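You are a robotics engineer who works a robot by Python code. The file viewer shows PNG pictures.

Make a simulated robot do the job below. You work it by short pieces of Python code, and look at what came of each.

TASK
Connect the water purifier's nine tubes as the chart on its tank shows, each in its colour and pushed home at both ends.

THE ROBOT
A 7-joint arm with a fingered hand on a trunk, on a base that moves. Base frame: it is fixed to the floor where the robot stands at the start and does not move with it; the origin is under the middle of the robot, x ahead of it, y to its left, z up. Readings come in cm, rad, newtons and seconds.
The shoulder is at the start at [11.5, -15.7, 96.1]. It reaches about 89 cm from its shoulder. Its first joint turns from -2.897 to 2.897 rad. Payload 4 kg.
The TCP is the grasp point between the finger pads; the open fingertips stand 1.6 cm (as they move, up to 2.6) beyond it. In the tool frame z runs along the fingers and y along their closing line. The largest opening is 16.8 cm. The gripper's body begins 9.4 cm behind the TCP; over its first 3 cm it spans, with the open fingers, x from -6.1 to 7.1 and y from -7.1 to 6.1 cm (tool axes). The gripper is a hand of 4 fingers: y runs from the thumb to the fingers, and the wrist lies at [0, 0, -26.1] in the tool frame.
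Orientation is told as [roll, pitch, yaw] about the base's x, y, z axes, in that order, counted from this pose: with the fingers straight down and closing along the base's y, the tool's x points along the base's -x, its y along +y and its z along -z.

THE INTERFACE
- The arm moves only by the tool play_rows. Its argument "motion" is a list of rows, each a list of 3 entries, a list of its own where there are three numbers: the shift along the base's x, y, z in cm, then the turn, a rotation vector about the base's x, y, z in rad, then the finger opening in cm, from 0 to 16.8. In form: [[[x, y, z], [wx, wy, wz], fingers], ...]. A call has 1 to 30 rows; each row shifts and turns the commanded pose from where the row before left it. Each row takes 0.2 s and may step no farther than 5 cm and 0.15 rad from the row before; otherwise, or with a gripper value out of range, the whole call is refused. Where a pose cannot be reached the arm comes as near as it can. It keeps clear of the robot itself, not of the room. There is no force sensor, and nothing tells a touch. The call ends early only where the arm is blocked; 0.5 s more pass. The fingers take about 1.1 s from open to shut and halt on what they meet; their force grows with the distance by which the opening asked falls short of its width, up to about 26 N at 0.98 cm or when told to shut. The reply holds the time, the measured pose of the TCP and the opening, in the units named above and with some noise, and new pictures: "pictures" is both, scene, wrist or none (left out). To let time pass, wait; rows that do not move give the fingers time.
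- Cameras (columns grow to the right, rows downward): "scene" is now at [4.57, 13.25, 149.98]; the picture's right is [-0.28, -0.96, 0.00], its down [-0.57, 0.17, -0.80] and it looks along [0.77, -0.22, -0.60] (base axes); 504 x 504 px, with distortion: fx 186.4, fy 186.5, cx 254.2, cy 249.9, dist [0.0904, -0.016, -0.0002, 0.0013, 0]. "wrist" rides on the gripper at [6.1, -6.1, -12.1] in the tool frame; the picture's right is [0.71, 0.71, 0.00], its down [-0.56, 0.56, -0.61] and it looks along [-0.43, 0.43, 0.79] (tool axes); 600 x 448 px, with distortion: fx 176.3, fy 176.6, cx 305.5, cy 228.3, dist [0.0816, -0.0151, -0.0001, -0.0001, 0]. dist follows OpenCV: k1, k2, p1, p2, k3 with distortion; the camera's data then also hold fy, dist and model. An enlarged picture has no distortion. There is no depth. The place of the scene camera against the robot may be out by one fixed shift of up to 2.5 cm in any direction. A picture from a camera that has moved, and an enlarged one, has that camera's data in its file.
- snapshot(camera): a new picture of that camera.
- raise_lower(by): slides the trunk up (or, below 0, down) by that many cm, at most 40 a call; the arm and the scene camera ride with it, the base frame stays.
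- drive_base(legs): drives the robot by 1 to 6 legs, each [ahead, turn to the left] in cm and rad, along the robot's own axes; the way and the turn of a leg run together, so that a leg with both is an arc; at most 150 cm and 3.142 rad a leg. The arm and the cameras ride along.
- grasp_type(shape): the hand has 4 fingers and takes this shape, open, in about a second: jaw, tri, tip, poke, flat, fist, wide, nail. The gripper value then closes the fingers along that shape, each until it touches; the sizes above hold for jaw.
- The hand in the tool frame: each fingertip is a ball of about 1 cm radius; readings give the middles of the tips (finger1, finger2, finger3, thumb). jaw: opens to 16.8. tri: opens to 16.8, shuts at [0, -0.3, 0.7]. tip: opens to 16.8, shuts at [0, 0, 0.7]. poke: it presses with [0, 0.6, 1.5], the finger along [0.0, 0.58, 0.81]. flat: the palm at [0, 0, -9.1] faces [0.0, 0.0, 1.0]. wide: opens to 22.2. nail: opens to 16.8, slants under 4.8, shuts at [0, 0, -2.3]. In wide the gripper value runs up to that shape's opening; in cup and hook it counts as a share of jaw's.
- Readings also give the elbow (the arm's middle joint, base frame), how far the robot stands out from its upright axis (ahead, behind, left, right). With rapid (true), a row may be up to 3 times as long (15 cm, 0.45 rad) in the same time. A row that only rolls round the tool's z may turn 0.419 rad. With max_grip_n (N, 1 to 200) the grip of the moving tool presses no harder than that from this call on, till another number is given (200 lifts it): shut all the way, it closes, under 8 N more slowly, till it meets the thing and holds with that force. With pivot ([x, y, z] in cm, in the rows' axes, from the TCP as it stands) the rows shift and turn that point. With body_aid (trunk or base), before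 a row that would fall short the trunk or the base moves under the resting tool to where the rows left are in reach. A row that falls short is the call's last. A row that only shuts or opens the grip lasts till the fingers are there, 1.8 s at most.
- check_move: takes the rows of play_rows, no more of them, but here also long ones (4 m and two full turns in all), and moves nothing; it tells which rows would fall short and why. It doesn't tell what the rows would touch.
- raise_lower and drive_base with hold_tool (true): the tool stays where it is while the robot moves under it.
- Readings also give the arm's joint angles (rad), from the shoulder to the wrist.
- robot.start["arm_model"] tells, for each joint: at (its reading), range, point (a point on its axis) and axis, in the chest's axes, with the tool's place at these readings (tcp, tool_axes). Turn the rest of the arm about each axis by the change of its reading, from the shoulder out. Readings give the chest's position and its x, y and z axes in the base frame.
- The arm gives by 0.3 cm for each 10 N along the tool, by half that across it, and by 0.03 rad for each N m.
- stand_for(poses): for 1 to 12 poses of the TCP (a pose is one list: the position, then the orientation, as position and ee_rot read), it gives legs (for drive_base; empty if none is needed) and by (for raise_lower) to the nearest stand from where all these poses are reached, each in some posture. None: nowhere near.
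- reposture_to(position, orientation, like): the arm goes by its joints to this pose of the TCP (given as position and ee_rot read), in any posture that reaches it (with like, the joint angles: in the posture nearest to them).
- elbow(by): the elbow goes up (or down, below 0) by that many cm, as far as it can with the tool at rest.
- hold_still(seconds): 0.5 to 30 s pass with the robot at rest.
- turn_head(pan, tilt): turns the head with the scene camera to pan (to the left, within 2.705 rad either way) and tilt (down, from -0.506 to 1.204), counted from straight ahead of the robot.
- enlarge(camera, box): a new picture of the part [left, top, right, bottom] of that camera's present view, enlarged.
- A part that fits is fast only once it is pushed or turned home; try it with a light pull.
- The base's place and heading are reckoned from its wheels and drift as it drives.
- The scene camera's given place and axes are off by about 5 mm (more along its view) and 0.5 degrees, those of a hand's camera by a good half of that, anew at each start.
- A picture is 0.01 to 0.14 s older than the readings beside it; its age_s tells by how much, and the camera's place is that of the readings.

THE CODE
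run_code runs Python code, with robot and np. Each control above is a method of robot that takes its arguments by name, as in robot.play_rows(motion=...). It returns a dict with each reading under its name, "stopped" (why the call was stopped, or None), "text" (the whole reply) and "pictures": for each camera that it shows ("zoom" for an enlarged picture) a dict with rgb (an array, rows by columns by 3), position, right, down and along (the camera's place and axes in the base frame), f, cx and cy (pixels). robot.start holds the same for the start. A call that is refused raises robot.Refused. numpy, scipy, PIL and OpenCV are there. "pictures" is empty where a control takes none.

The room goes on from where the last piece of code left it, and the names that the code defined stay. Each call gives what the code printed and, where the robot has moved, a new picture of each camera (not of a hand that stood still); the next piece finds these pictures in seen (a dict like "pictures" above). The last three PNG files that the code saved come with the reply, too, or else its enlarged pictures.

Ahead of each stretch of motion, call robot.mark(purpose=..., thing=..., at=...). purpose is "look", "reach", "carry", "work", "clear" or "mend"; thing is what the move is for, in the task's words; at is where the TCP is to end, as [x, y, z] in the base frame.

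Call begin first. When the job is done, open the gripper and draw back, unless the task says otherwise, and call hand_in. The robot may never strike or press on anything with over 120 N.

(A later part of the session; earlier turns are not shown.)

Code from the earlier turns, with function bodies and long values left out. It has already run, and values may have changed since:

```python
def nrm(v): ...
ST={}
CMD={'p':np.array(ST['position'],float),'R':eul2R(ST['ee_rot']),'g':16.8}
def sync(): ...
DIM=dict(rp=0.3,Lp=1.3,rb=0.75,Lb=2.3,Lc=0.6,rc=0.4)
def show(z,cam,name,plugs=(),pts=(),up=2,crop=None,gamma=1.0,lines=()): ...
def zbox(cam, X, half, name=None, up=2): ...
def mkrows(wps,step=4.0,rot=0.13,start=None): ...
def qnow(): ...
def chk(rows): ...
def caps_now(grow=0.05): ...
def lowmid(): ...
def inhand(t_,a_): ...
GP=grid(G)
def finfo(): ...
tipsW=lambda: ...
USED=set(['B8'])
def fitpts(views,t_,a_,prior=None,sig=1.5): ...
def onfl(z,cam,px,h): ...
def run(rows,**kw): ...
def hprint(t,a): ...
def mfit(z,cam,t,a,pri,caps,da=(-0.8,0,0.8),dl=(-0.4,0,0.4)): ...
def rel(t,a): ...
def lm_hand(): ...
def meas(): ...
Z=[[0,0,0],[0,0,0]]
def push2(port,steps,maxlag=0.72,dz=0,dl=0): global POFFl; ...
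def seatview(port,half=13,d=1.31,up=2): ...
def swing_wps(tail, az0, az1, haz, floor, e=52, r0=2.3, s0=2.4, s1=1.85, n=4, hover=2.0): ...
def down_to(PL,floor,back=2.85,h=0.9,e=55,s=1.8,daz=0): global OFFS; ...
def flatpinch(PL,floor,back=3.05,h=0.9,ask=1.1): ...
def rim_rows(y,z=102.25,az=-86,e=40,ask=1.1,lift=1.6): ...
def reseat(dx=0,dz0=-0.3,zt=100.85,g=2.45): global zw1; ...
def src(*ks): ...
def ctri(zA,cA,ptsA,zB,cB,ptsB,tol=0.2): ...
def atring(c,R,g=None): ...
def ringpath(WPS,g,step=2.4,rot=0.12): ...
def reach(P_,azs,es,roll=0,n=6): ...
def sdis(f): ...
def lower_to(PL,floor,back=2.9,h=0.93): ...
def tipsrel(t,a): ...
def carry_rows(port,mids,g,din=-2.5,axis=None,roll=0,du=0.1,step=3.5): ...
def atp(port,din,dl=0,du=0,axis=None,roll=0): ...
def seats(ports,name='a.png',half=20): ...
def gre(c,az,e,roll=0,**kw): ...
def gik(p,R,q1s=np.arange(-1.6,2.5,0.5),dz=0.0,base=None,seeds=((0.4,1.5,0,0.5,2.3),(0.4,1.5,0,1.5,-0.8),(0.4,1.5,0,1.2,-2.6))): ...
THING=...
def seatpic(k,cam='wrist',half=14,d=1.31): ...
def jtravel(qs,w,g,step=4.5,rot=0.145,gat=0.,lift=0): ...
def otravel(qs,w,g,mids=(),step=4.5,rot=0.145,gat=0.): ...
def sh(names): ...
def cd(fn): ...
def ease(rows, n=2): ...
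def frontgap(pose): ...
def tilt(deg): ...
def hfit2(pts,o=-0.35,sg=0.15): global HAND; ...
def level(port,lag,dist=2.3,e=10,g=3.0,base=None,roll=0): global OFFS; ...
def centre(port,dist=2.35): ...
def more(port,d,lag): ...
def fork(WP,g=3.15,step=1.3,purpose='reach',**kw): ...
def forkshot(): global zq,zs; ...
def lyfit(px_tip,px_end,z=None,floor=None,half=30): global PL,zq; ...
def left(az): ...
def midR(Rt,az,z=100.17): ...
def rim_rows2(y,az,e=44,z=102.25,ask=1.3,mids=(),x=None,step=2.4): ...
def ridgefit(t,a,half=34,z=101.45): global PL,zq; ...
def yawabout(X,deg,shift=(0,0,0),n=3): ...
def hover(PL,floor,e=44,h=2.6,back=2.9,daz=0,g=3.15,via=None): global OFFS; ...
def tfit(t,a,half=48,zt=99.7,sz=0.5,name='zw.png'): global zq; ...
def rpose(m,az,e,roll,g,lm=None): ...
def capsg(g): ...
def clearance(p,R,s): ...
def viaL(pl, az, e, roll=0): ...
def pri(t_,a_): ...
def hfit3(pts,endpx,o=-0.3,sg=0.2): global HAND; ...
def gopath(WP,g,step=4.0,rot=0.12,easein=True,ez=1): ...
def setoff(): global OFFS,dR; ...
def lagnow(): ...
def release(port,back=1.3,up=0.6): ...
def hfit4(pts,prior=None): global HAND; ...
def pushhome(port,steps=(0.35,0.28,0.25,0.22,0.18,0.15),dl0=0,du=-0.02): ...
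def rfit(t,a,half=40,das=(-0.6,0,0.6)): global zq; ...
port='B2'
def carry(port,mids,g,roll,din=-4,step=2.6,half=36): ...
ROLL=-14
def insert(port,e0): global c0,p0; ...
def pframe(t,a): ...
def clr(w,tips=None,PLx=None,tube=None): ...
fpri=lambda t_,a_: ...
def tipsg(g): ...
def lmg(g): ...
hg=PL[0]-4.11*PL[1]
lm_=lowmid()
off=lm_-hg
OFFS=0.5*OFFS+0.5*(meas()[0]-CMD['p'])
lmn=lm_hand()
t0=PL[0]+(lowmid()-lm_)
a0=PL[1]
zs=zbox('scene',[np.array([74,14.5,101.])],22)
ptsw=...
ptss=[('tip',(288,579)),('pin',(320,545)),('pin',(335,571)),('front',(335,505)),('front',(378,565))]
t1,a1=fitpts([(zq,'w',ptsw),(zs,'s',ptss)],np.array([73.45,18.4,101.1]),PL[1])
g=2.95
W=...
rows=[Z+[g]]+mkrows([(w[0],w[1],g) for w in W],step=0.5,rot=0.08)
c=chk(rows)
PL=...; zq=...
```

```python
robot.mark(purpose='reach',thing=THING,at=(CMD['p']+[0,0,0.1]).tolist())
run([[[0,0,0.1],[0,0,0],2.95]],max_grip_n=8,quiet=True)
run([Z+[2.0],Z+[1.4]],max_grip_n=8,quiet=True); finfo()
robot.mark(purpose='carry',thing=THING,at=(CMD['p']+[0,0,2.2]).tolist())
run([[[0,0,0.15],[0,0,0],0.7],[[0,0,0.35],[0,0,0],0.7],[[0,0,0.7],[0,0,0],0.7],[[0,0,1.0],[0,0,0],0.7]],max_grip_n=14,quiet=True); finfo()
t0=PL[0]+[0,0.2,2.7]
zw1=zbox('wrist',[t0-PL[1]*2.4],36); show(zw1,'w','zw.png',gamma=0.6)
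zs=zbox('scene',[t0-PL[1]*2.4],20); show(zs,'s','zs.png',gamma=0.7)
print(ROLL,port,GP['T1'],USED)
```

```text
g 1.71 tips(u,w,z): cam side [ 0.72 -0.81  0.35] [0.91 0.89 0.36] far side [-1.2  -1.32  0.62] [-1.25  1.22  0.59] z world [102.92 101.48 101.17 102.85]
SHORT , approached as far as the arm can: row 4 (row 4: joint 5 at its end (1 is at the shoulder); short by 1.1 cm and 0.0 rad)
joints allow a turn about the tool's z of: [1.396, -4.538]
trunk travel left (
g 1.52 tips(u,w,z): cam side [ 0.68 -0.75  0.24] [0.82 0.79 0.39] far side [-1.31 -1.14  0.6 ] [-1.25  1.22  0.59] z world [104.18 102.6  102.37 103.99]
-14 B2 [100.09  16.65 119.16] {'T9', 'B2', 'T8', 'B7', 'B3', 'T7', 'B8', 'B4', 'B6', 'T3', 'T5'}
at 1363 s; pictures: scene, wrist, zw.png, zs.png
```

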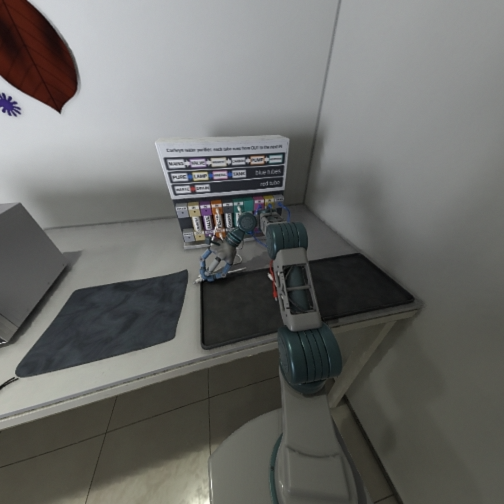

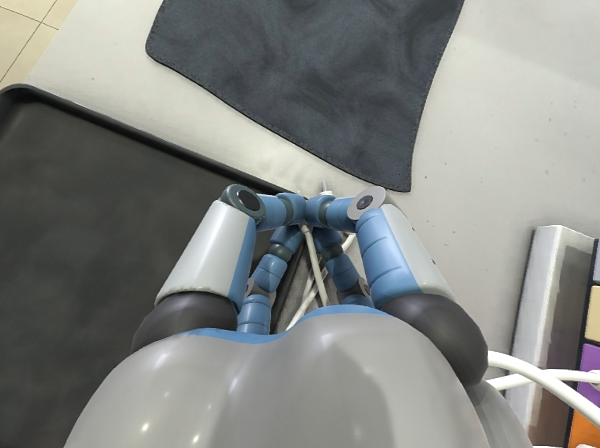

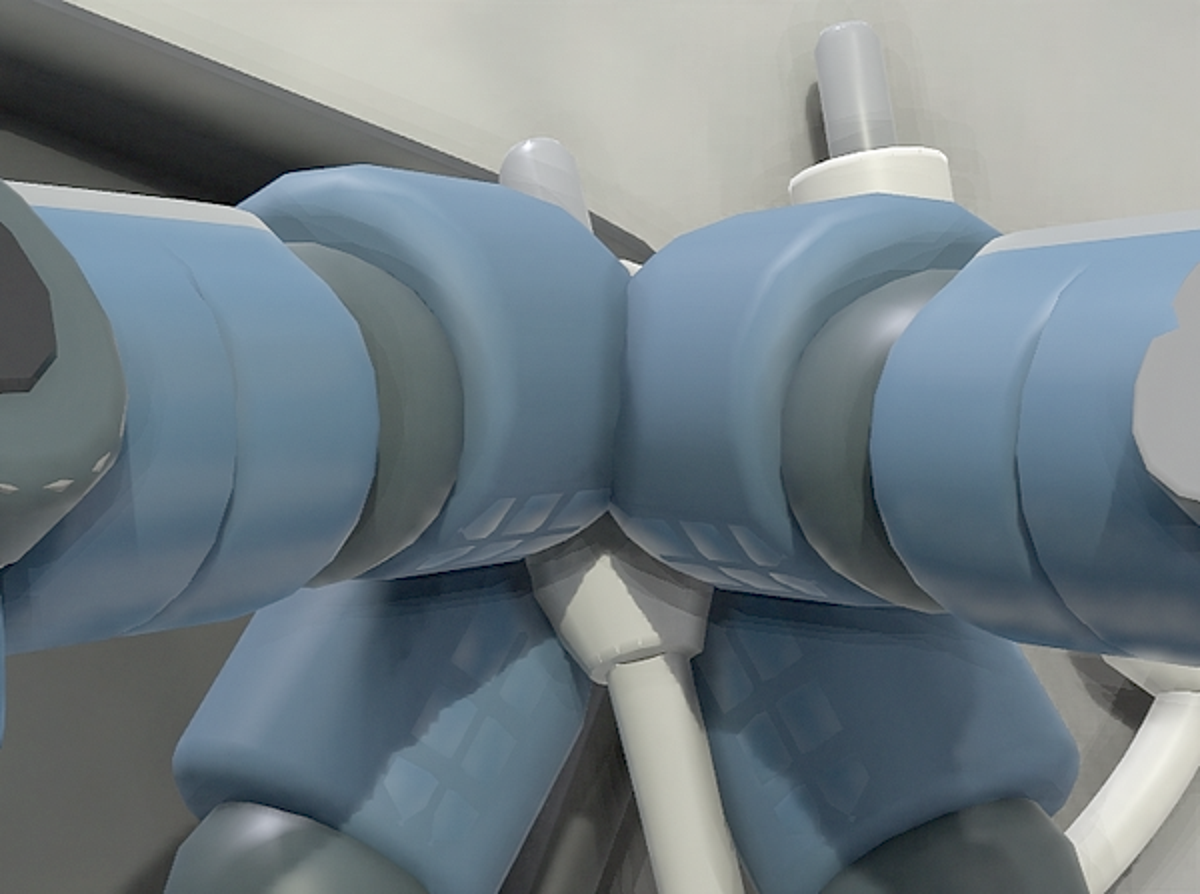

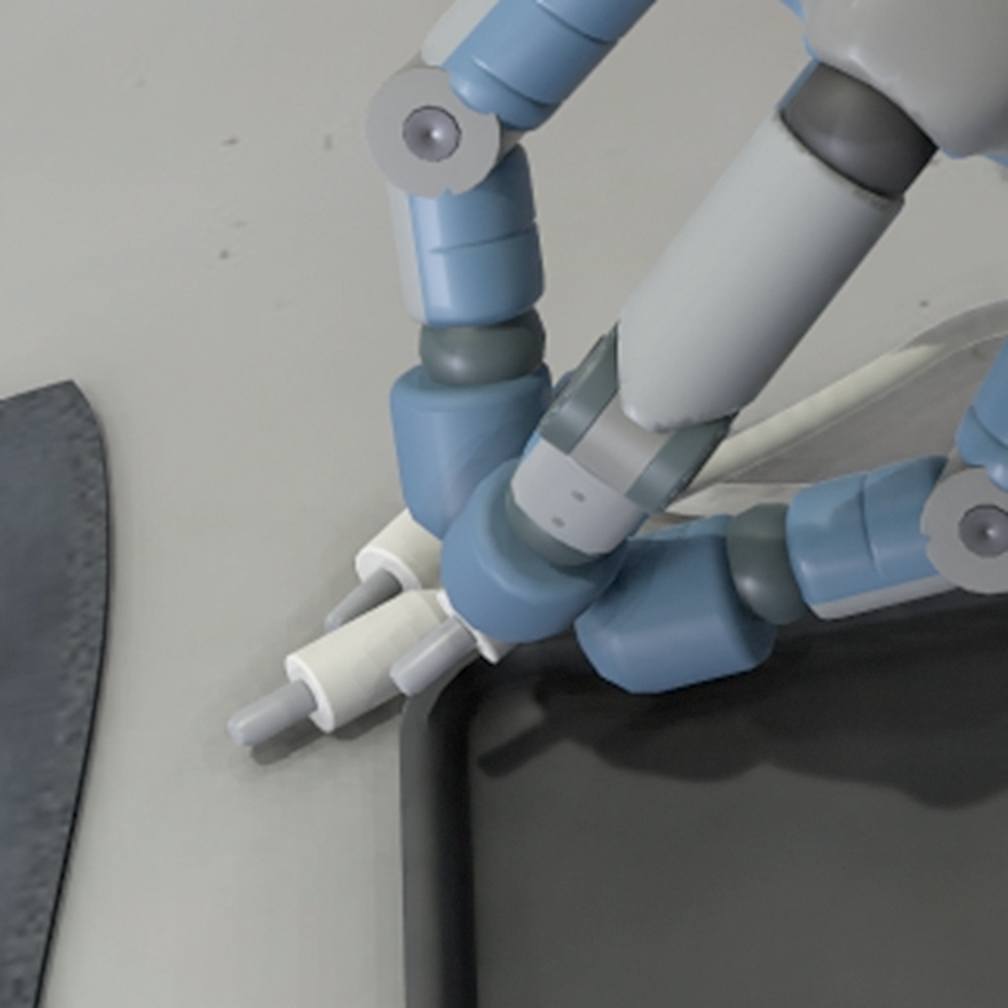

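```python
print(meas()[0]-CMD['p'],qnow(),ST['text'][-600:] if 'text' in ST else '')
ptsw=[('tip',(540,138)),('pin',(503,170)),('pin',(585,210)),('side',(527,563)),('side',(711,592)),('end',(645,672)),('cone',(570,650)),('cone',(704,640)),('front',(630,262))]
ptss=[('tip',(397,688)),('pin',(425,640)),('pin',(447,670)),('front',(440,593)),('front',(492,660))]
t1,a1=fitpts([(zw1,'w',ptsw),(zs,'s',ptss)],lowmid()+PL[1]*3.6+[0,0,0.6],PL[1])
PL=(t1,a1); tipsrel(*PL); HAND=hprint(*PL)
show(zw1,'w','zw.png',[PL],gamma=0.6); show(zs,'s','zs.png',[PL],gamma=0.7)
cd(run); cd(sync)
```

```text
[0. 0. 0.] [ 0.35 -0.24  0.75  1.21 -1.46  0.84  1.62] 
fit [ 73.3   18.68 102.15] [120.   -5.4] res [  0.7  -2.1  -1.5  -3.3   8.9   5.2  -5.4   0.6 -10.1   3.5   3.8   5.1   3.6   6.1] sd [0.01 0.01 0.02] [0.21 0.75]
tips back,left,up [[2.92, -0.7, 1.76], [4.04, -1.03, 0.07], [3.53, 1.27, -0.11], [2.4, 0.76, 1.62]] dist [1.9  1.03 1.27 1.79]
back 3.78 left 0.12 up -0.02 tip uwz [1.22 0.7  3.36] theta 42.0 lat 11.7
run: play rows tuple1 map0 kw dict_merge1 call1 ->r; 'out of reach' r 'text' [] contains_op0 pop_jump_if_false46 print 'SHORT' r 'text' [] .split 'out of reach' call1 1 [] None 200 binary_slice call2 ; sync call0 ; r return_value
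sync: meas call0 unpack_sequence2 CMD 'p' ->; CMD 'R' ->; return_const0
at 1363 s; pictures: zw.png, zs.png
```

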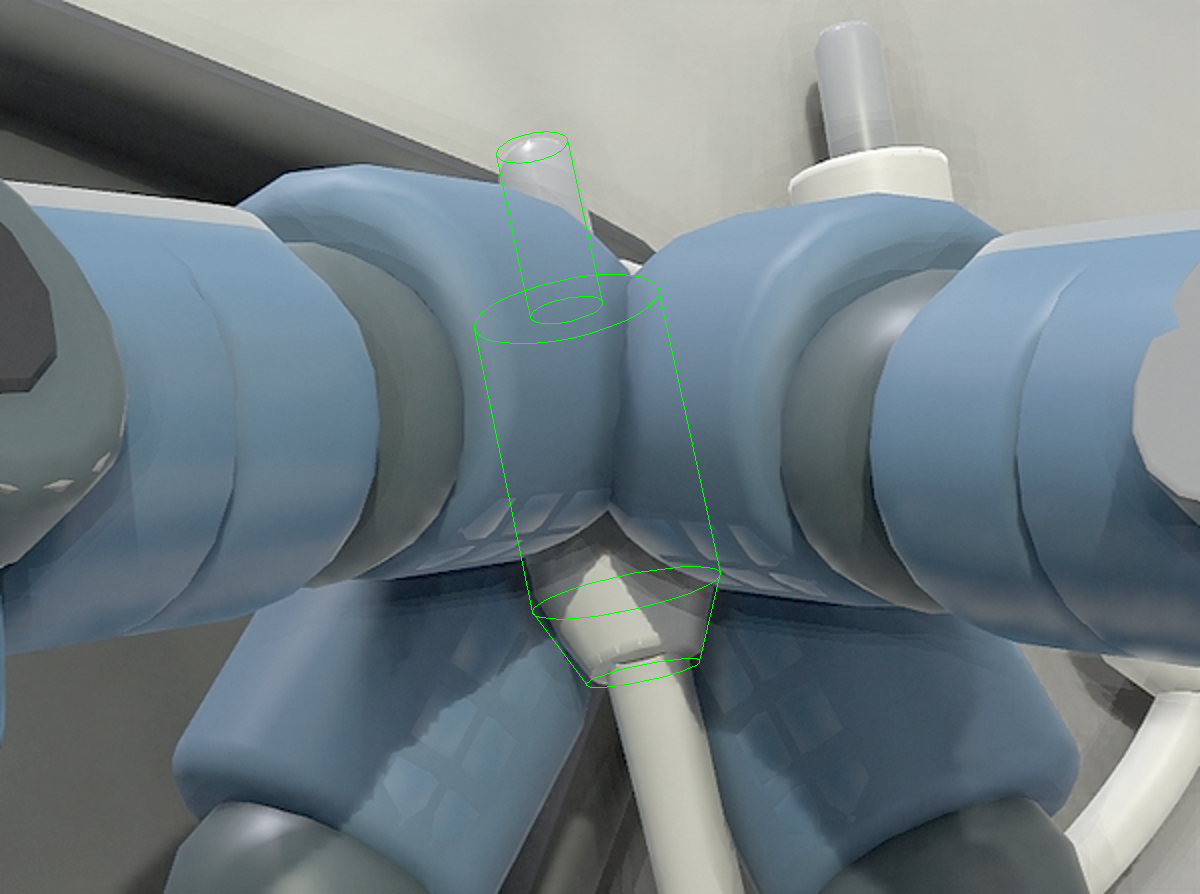

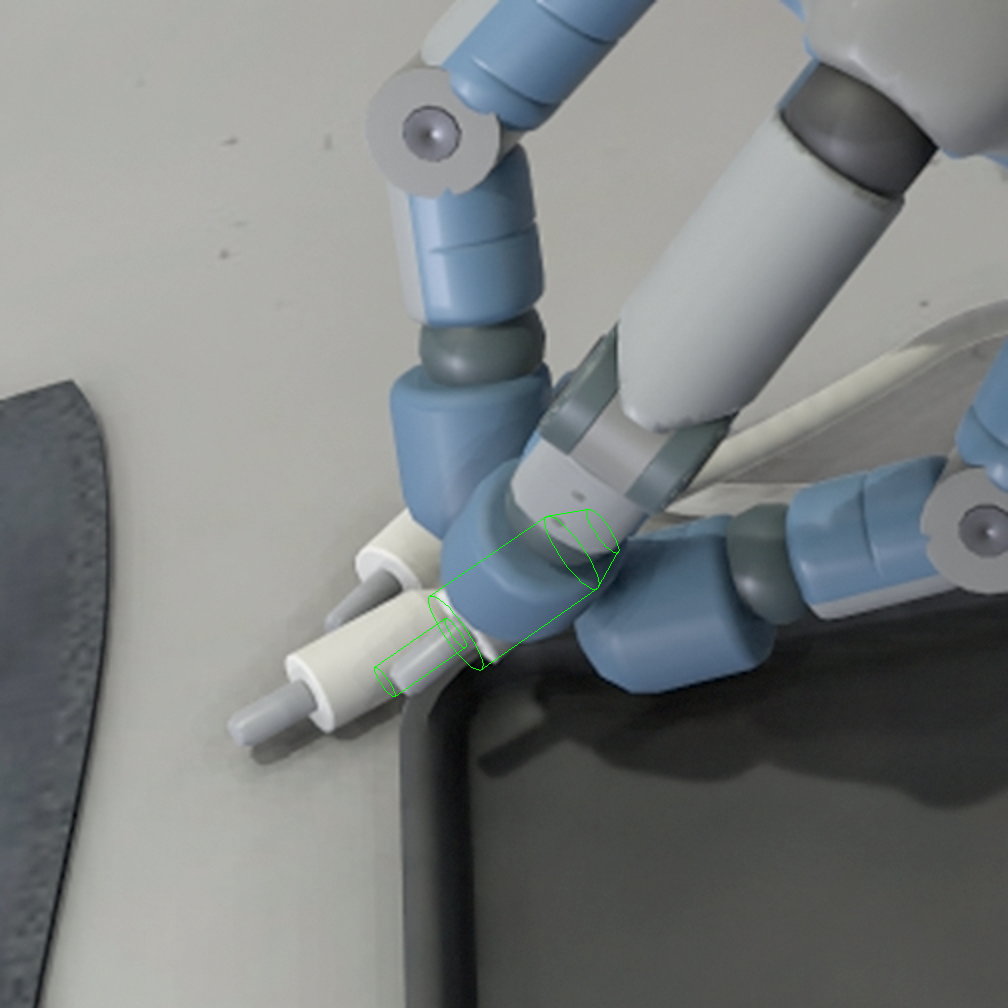

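```python
port='T1'; ROLL=0
OFFS=np.zeros(3)
HAND=inhand(PL[0]+np.array([0,-0.1,0.1]),nrm(PL[1]+np.array([0.02,0,-0.04])))
w=atp(port,0.0,0,0,tilt(1),ROLL); print(w[0],frontgap(w))
mids=[((75.2,15.6,106),96,43),((75.8,16,111),72,38),((77.5,16.5,116),40,33),((84.5,17,119.8),3,32)]
rows,ok,w=carry_rows(port,mids,0.7,din=-4,axis=tilt(1.5),roll=ROLL,step=2.6); print(ok,len(rows))
```

```text
[(1.33, 120.5), (1.63, 121.7), (1.79, 121.7), (1.83, 120.7), (2.22, 125.4)] cam gap 7.5 134.2
[ 96.74  16.87 120.2 ] None
17 rows: every row is in reach
True 17
at 1363 s; pictures: scene, wrist
```

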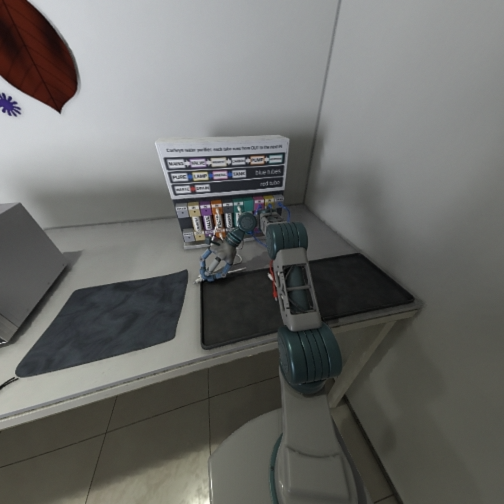

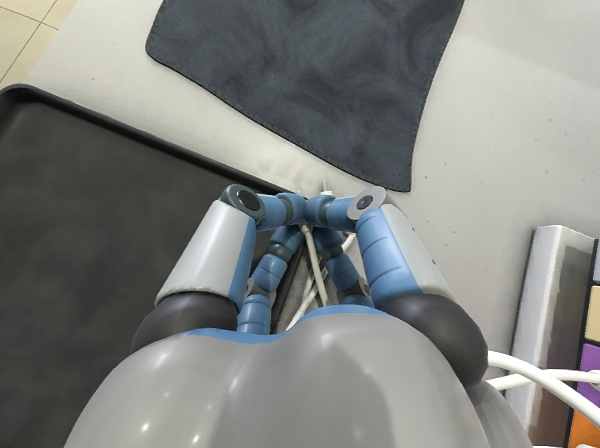

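```python
carry(port,mids,0.7,ROLL)
```

```text
17 rows: every row is in reach
True 21 [ 92.73  17.02 120.27]
t 1367.4 stop None cmd [ 92.73  17.02 120.27] read-cmd [-0.13 -0.23 -0.04] g 1.51 q [-0.46 -0.08  0.46  1.14  0.87  0.61  2.2 ]
   err [-0.06 -0.31 -0.01] [ 0. -0.  0.]
g 1.51 tips(u,w,z): cam side [ 0.68 -0.75  0.24] [0.82 0.79 0.39] far side [-1.08 -1.22  0.69] [-1.21  1.2   0.63] z world [120.76 119.16 118.74 120.56]
reg ['T1', 'T2', 'T0'] [ 0.01 -0.02 -0.03] sd [0.03 0.01 0.04] rms 0.35
tip-port [-4.03 -0.32  0.05]
at 1368 s; pictures: scene, wrist, zw.png
```

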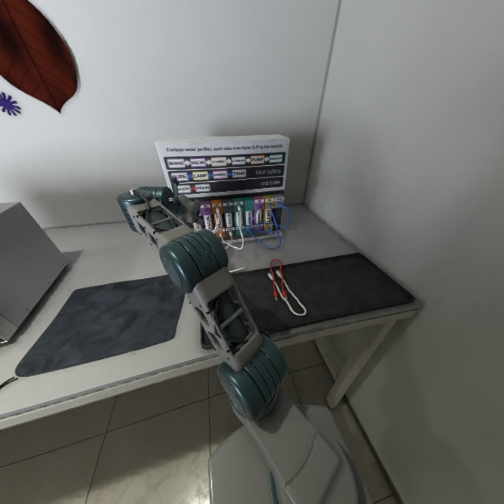

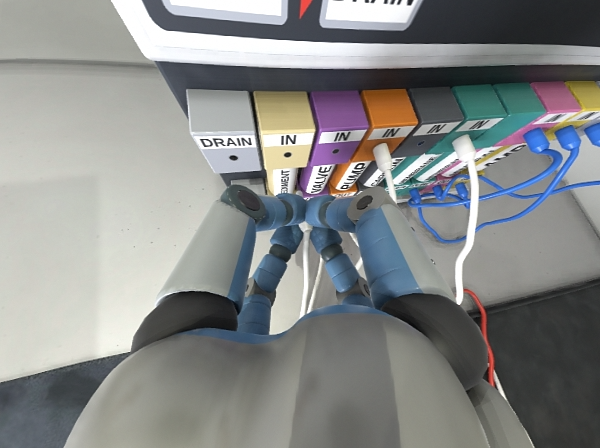

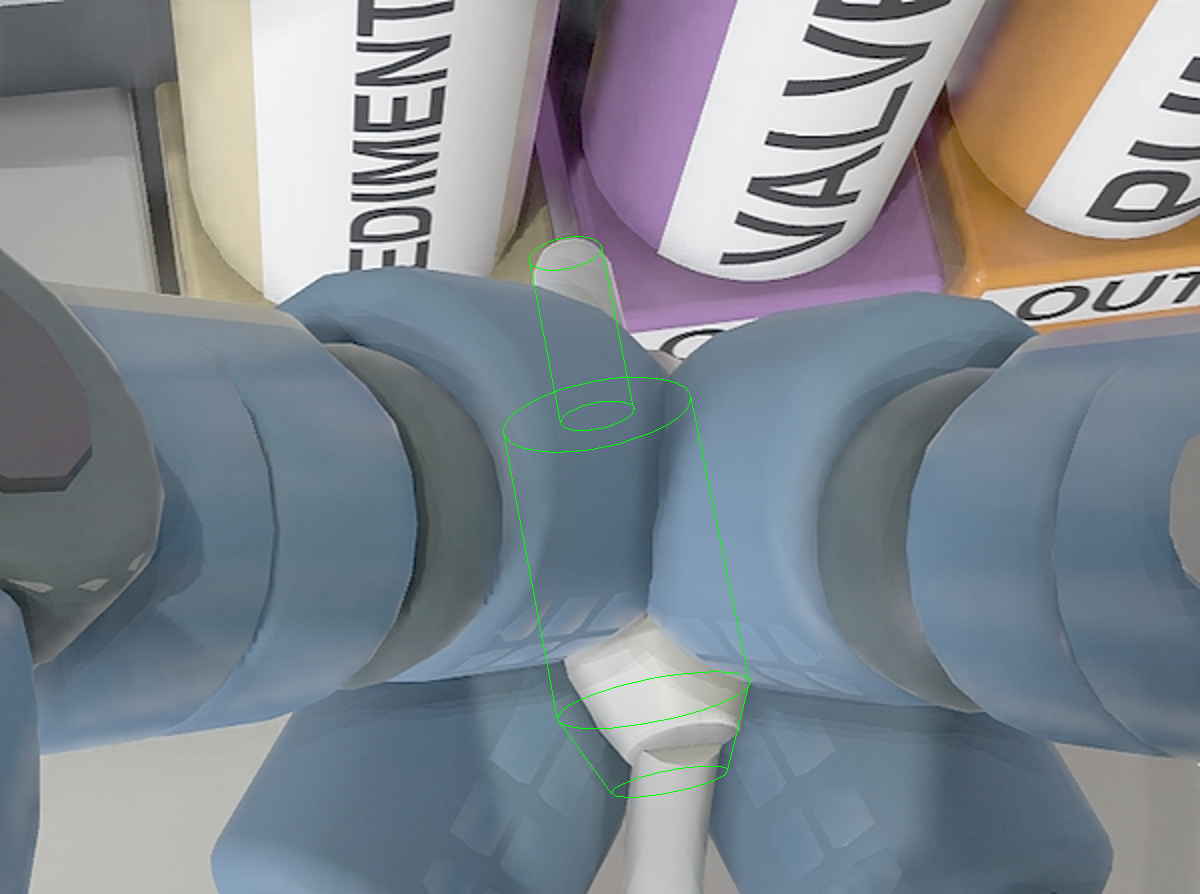

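```python
pts=[('tip',(574,237)),('pin',(533,272)),('pin',(613,278)),('pin',(622,318)),('front',(662,351)),('side',(566,660)),('side',(748,680)),('cone',(600,718)),('cone',(743,712)),('end',(690,724)),('end',(655,737)),('end',(725,723))]
X=onfl(zw1,'w',[(572,250,118.6),(685,745,119.7)],119)
HAND=inhand(X[0],nrm(X[0]-X[1]))
PL=hfit4(pts); show(zw1,'w','zw.png',[PL],gamma=0.7)
```

```text
fit [ 96.49  16.3  118.47] [-0.8  0. ] res [ 2.6 -0.8  0.7  0.8 -5.9 -1.1  8.3 -2.3 -4.  -0.4  2.5 -0. ] sd [0.03 0.02 0.06] [0.24 0.83]
back 3.99 left 0.16 up 0.46 tip uwz [0.9  0.75 4.04] theta 38.1 lat 12.3
tips back,left,up [[3.37, -0.46, 2.26], [4.19, -1.01, 0.67], [3.8, 1.34, 0.25], [2.84, 0.99, 2.06]] dist [2.31 1.21 1.36 2.29]
at 1368 s; pictures: zw.png
```

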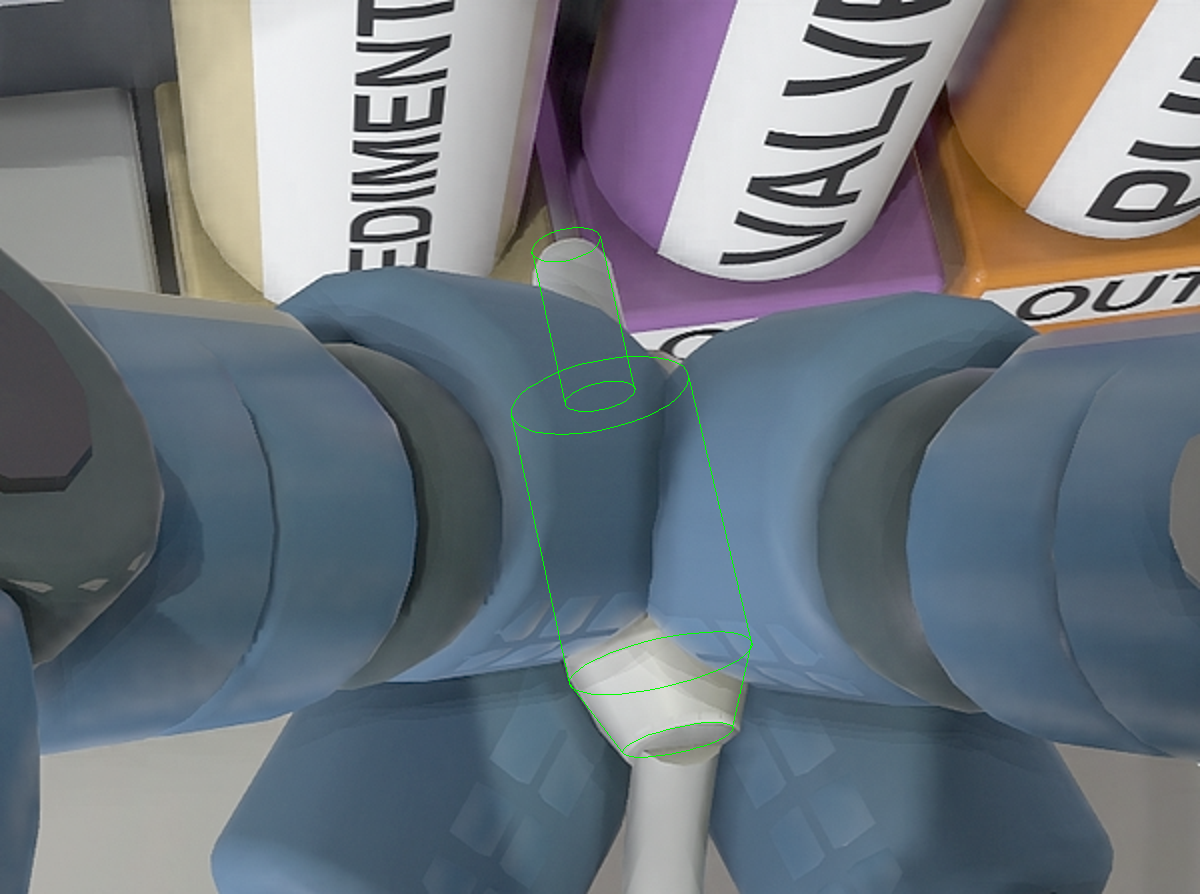

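```python
def surfd(T,A,P):
    S=np.linspace(0,4.11,83); r=np.where(S<1.31,0.3,np.where(S<3.51,0.7,0.7-(S-3.51)*0.45))
    d=P-T; s=-(d@A); rad=np.linalg.norm(d+s[:,None]*A,axis=1)
    return np.hypot(s[:,None]-S[None],rad[:,None]-r[None]).min(1)
def cprior(T,A):
    d=surfd(T,A,tipsW()); l,u=pframe(T,A); up=(lowmid()-T)@u
    return [(d[1]-0.85)/0.05,(d[2]-0.85)/0.05,min(0,d[0]-0.85)/0.05,min(0,d[3]-0.85)/0.05,max(0,up+0.2)/0.05]
X=onfl(zw1,'w',[(572,250,119.0),(685,745,120.0)],119)
HAND=inhand(X[0],nrm(X[0]-X[1]))
PL=hfit4(pts,cprior); print(surfd(*PL,tipsW())); show(zw1,'w','zw.png',[PL],gamma=0.7)
z2=zbox('wrist',[PL[0]-PL[1]*2.2],19); show(z2,'w','z2.png',gamma=0.8)
```

```text
fit [ 96.35  16.36 118.71] [-1.5 -3.2] res [ 2.1 -1.2  1.1  1.2 -3.6 -3.  10.  -4.6 -2.2  0.1  3.1 -0.2 -4.6 -5.4  0.   0.   3.9] sd [0.01 0.01 0.03] [0.19 0.44]
back 3.86 left 0.06 up -0.00 tip uwz [1.01 0.73 3.78] theta 34.7 lat 12.0
tips back,left,up [[3.34, -0.55, 1.84], [4.06, -1.12, 0.19], [3.67, 1.24, -0.2], [2.82, 0.9, 1.66]] dist [1.92 1.13 1.26 1.89]
[1.22 0.62 0.58 1.19]
at 1368 s; pictures: zw.png, z2.png
```

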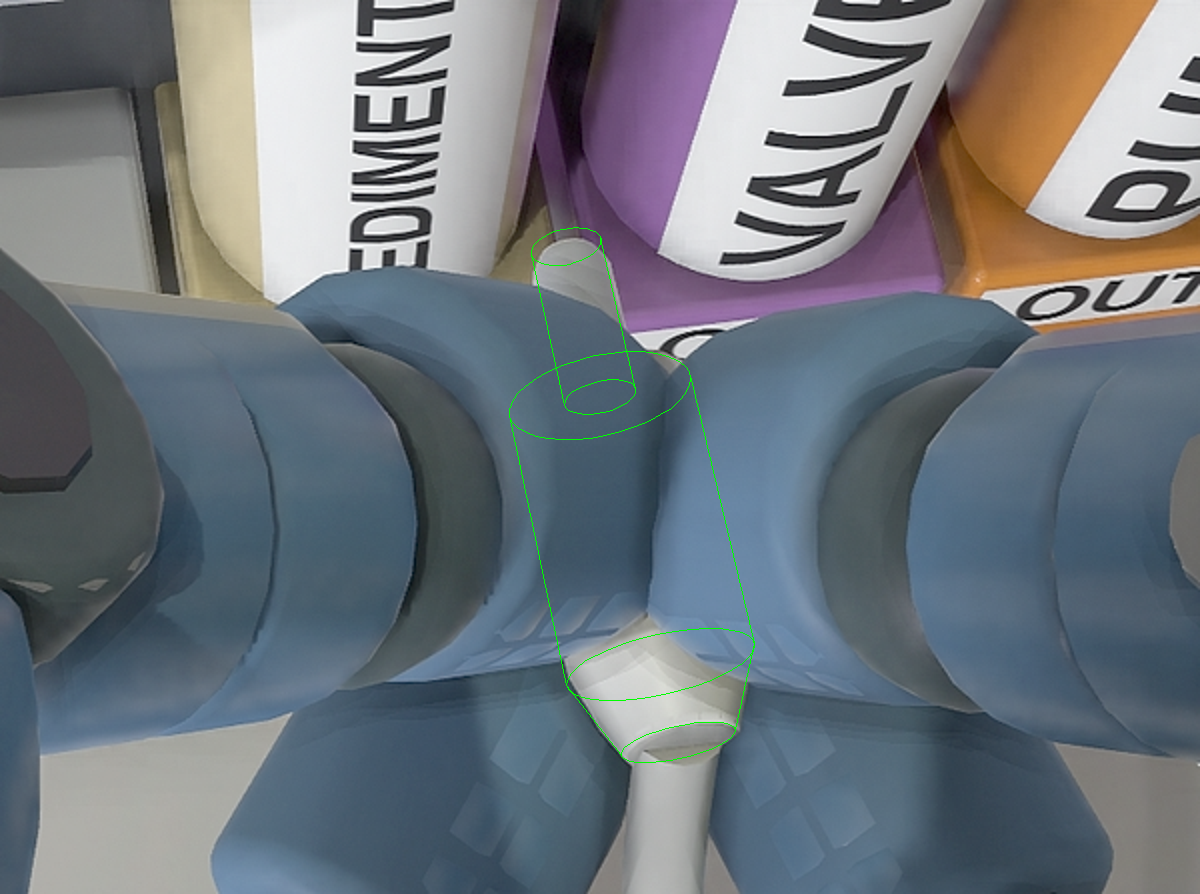

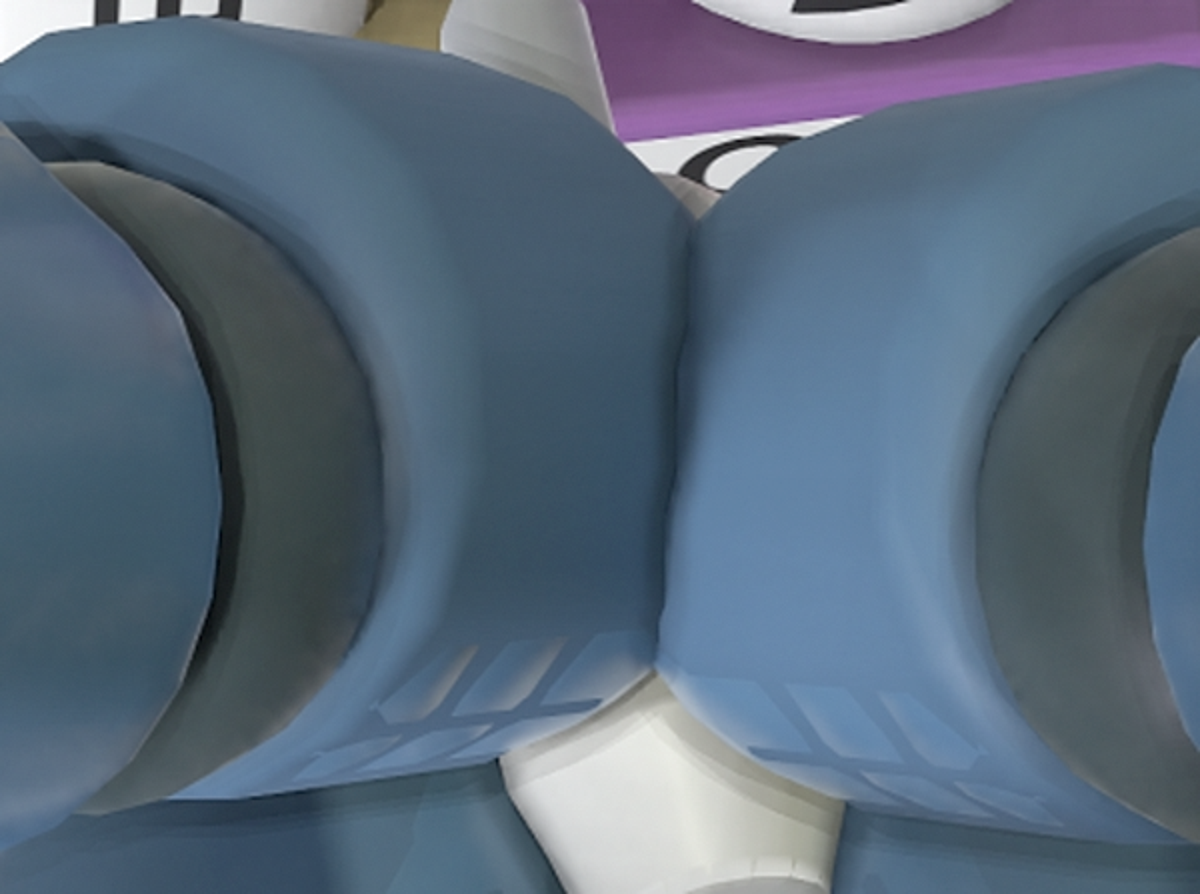

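```python
pts=[('tip',(574,237)),('pin',(533,272)),('pin',(613,278)),('pin',(622,318)),('front',(662,351)),('cone',(572,680)),('side',(566,660)),('cone',(748,682)),('cone',(600,722)),('cone',(743,712)),('end',(690,724)),('end',(655,737)),('end',(725,723))]
for pr in (None,cprior):
    HAND=inhand(X[0],nrm(X[0]-X[1]))
    PL=hfit4(pts,pr); print(surfd(*PL,tipsW()))
show(zw1,'w','zw.png',[PL],gamma=0.7)
zs=zbox('scene',[PL[0]],25); show(zs,'s','zs.png',[PL],gamma=0.8)
```

```text
fit [ 96.4   16.34 118.63] [-0.6 -2.2] res [ 2.2 -1.4  0.8  1.3 -3.8 -2.6  0.5  1.4  0.6  0.4 -0.1  1.9  1.2] sd [0.03 0.01 0.05] [0.22 0.69]
back 3.91 left 0.14 up 0.14 tip uwz [0.97 0.75 3.86] theta 35.9 lat 12.8
tips back,left,up [[3.36, -0.49, 1.97], [4.12, -1.04, 0.34], [3.7, 1.31, -0.06], [2.82, 0.96, 1.79]] dist [2.03 1.09 1.31 2.03]
[1.33 0.61 0.64 1.33]
fit [ 96.33  16.37 118.76] [-0.9 -3.8] res [ 2.1 -1.7  1.   1.5 -2.4 -3.6 -0.3  2.4 -0.3  1.4  0.5  2.3  1.5 -5.4 -4.9  0.   0.   2.2] sd [0.01 0.01 0.03] [0.18 0.43]
back 3.83 left 0.09 up -0.09 tip uwz [1.03 0.74 3.73] theta 34.2 lat 12.7
tips back,left,up [[3.33, -0.54, 1.76], [4.04, -1.09, 0.11], [3.63, 1.26, -0.29], [2.8, 0.91, 1.59]] dist [1.84 1.1  1.29 1.83]
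[1.14 0.58 0.61 1.13]
at 1368 s; pictures: zw.png, zs.png
```

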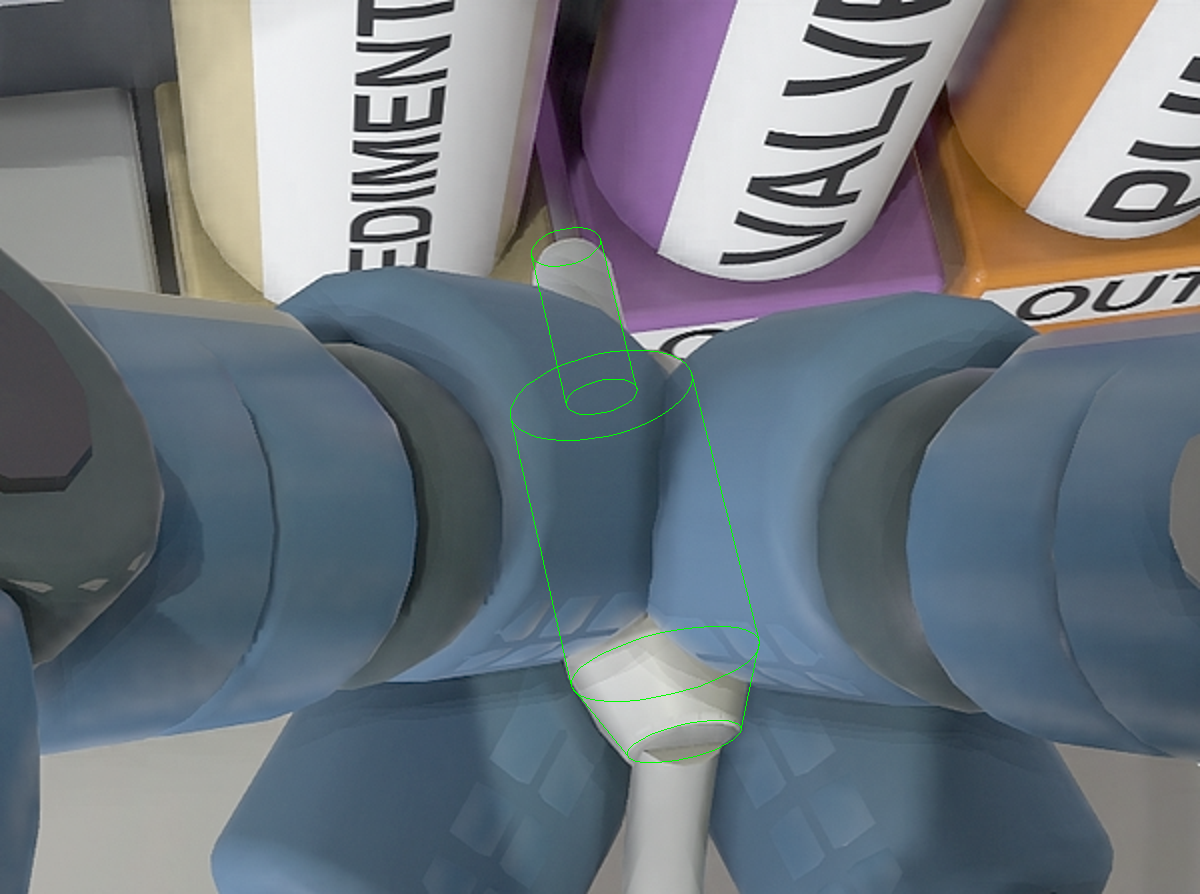

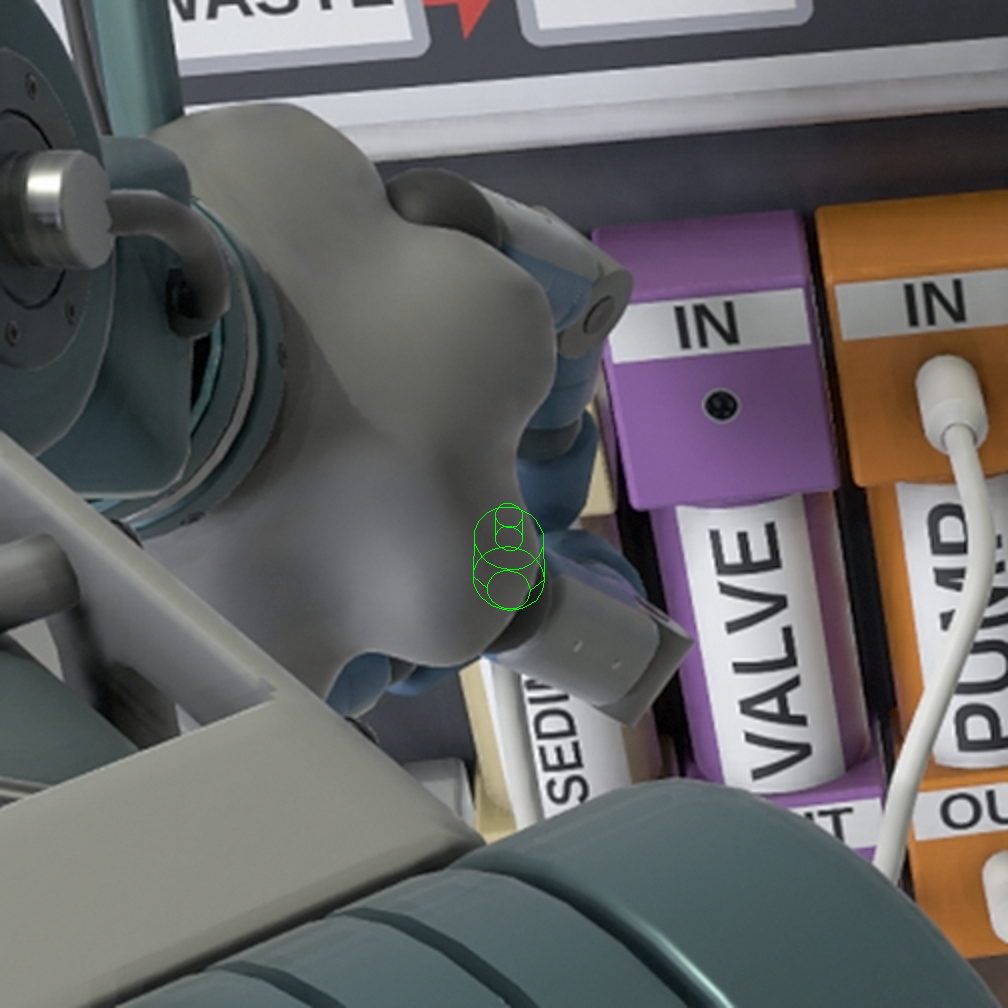

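```python
z2=zbox('wrist',[PL[0]-PL[1]*4.1],17); show(z2,'w','z2.png',gamma=0.9)
z3=zbox('wrist',[PL[0]-PL[1]*0.5],17); show(z3,'w','z3.png',gamma=0.9)
print(DIM)
for up0 in (0.2,-0.1,-0.4,-0.7,-1.0):
    def pr(T,A):
        l,u=pframe(T,A); return [((lowmid()-T)@u-up0)/0.01]
    HAND=inhand(X[0],nrm(X[0]-X[1]))
    P_=hfit4(pts,pr); print('   ',surfd(*P_,tipsW()))
```

```text
{'rp': 0.275, 'Lp': 1.31, 'rb': 0.702, 'Lb': 2.2, 'Lc': 0.6, 'rc': 0.42}
fit [ 96.41  16.34 118.6 ] [-0.5 -1.8] res [ 2.2 -1.4  0.7  1.2 -4.1 -2.4  0.8  1.1  0.8  0.1 -0.2  1.8  1.2 -0.1] sd [0.01 0.01 0.02] [0.18 0.35]
back 3.93 left 0.15 up 0.20 tip uwz [0.96 0.75 3.9 ] theta 36.3 lat 12.8
tips back,left,up [[3.37, -0.48, 2.03], [4.14, -1.03, 0.4], [3.72, 1.32, -0.0], [2.82, 0.97, 1.84]] dist [2.08 1.1  1.32 2.08]
    [1.38 0.62 0.66 1.38]
fit [ 96.32  16.37 118.76] [-0.9 -3.8] res [ 2.  -1.7  1.   1.5 -2.4 -3.7 -0.3  2.6 -0.4  1.5  0.4  2.2  1.4  0.3] sd [0.01 0.01 0.02] [0.18 0.33]
back 3.83 left 0.08 up -0.10 tip uwz [1.03 0.74 3.72] theta 34.2 lat 12.7
tips back,left,up [[3.33, -0.54, 1.75], [4.04, -1.09, 0.1], [3.62, 1.26, -0.29], [2.79, 0.91, 1.59]] dist [1.83 1.1  1.3  1.83]
    [1.13 0.58 0.61 1.13]
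fit [ 96.23  16.41 118.94] [-1.3 -5.8] res [ 1.8 -2.1  1.3  1.9 -0.7 -5.1 -1.4  4.1 -1.6  3.   0.9  2.6  1.8  0.8] sd [0.01 0.01 0.02] [0.17 0.31]
back 3.71 left 0.02 up -0.39 tip uwz [1.12 0.73 3.53] theta 32.1 lat 12.5
tips back,left,up [[3.27, -0.6, 1.47], [3.92, -1.16, -0.2], [3.5, 1.2, -0.58], [2.74, 0.86, 1.32]] dist [1.59 1.17 1.33 1.58]
    [0.89 0.6  0.63 0.88]
fit [ 96.13  16.46 119.12] [-1.7 -7.7] res [ 1.7 -2.6  1.5  2.2  1.  -6.6 -2.6  5.7 -3.   4.5  1.6  3.   2.2  1.4] sd [0.01 0.01 0.02] [0.17 0.29]
back 3.57 left -0.04 up -0.69 tip uwz [1.2  0.72 3.34] theta 30.2 lat 12.4
tips back,left,up [[3.19, -0.66, 1.19], [3.78, -1.22, -0.5], [3.36, 1.14, -0.87], [2.66, 0.8, 1.06]] dist [1.36 1.32 1.43 1.33]
    [0.66 0.68 0.73 0.63]
fit [ 96.02  16.5  119.32] [-2.  -9.5] res [ 1.7 -3.1  1.8  2.5  2.9 -8.2 -3.9  7.4 -4.4  6.1  2.2  3.5  2.7  2.1] sd [0.01 0.01 0.02] [0.17 0.28]
back 3.41 left -0.11 up -0.98 tip uwz [1.3  0.71 3.13] theta 28.3 lat 12.3
tips back,left,up [[3.08, -0.72, 0.91], [3.61, -1.29, -0.8], [3.2, 1.07, -1.16], [2.56, 0.74, 0.79]] dist [1.16 1.52 1.58 1.09]
    [0.46 0.82 0.88 0.39]
at 1368 s; pictures: z2.png, z3.png
```

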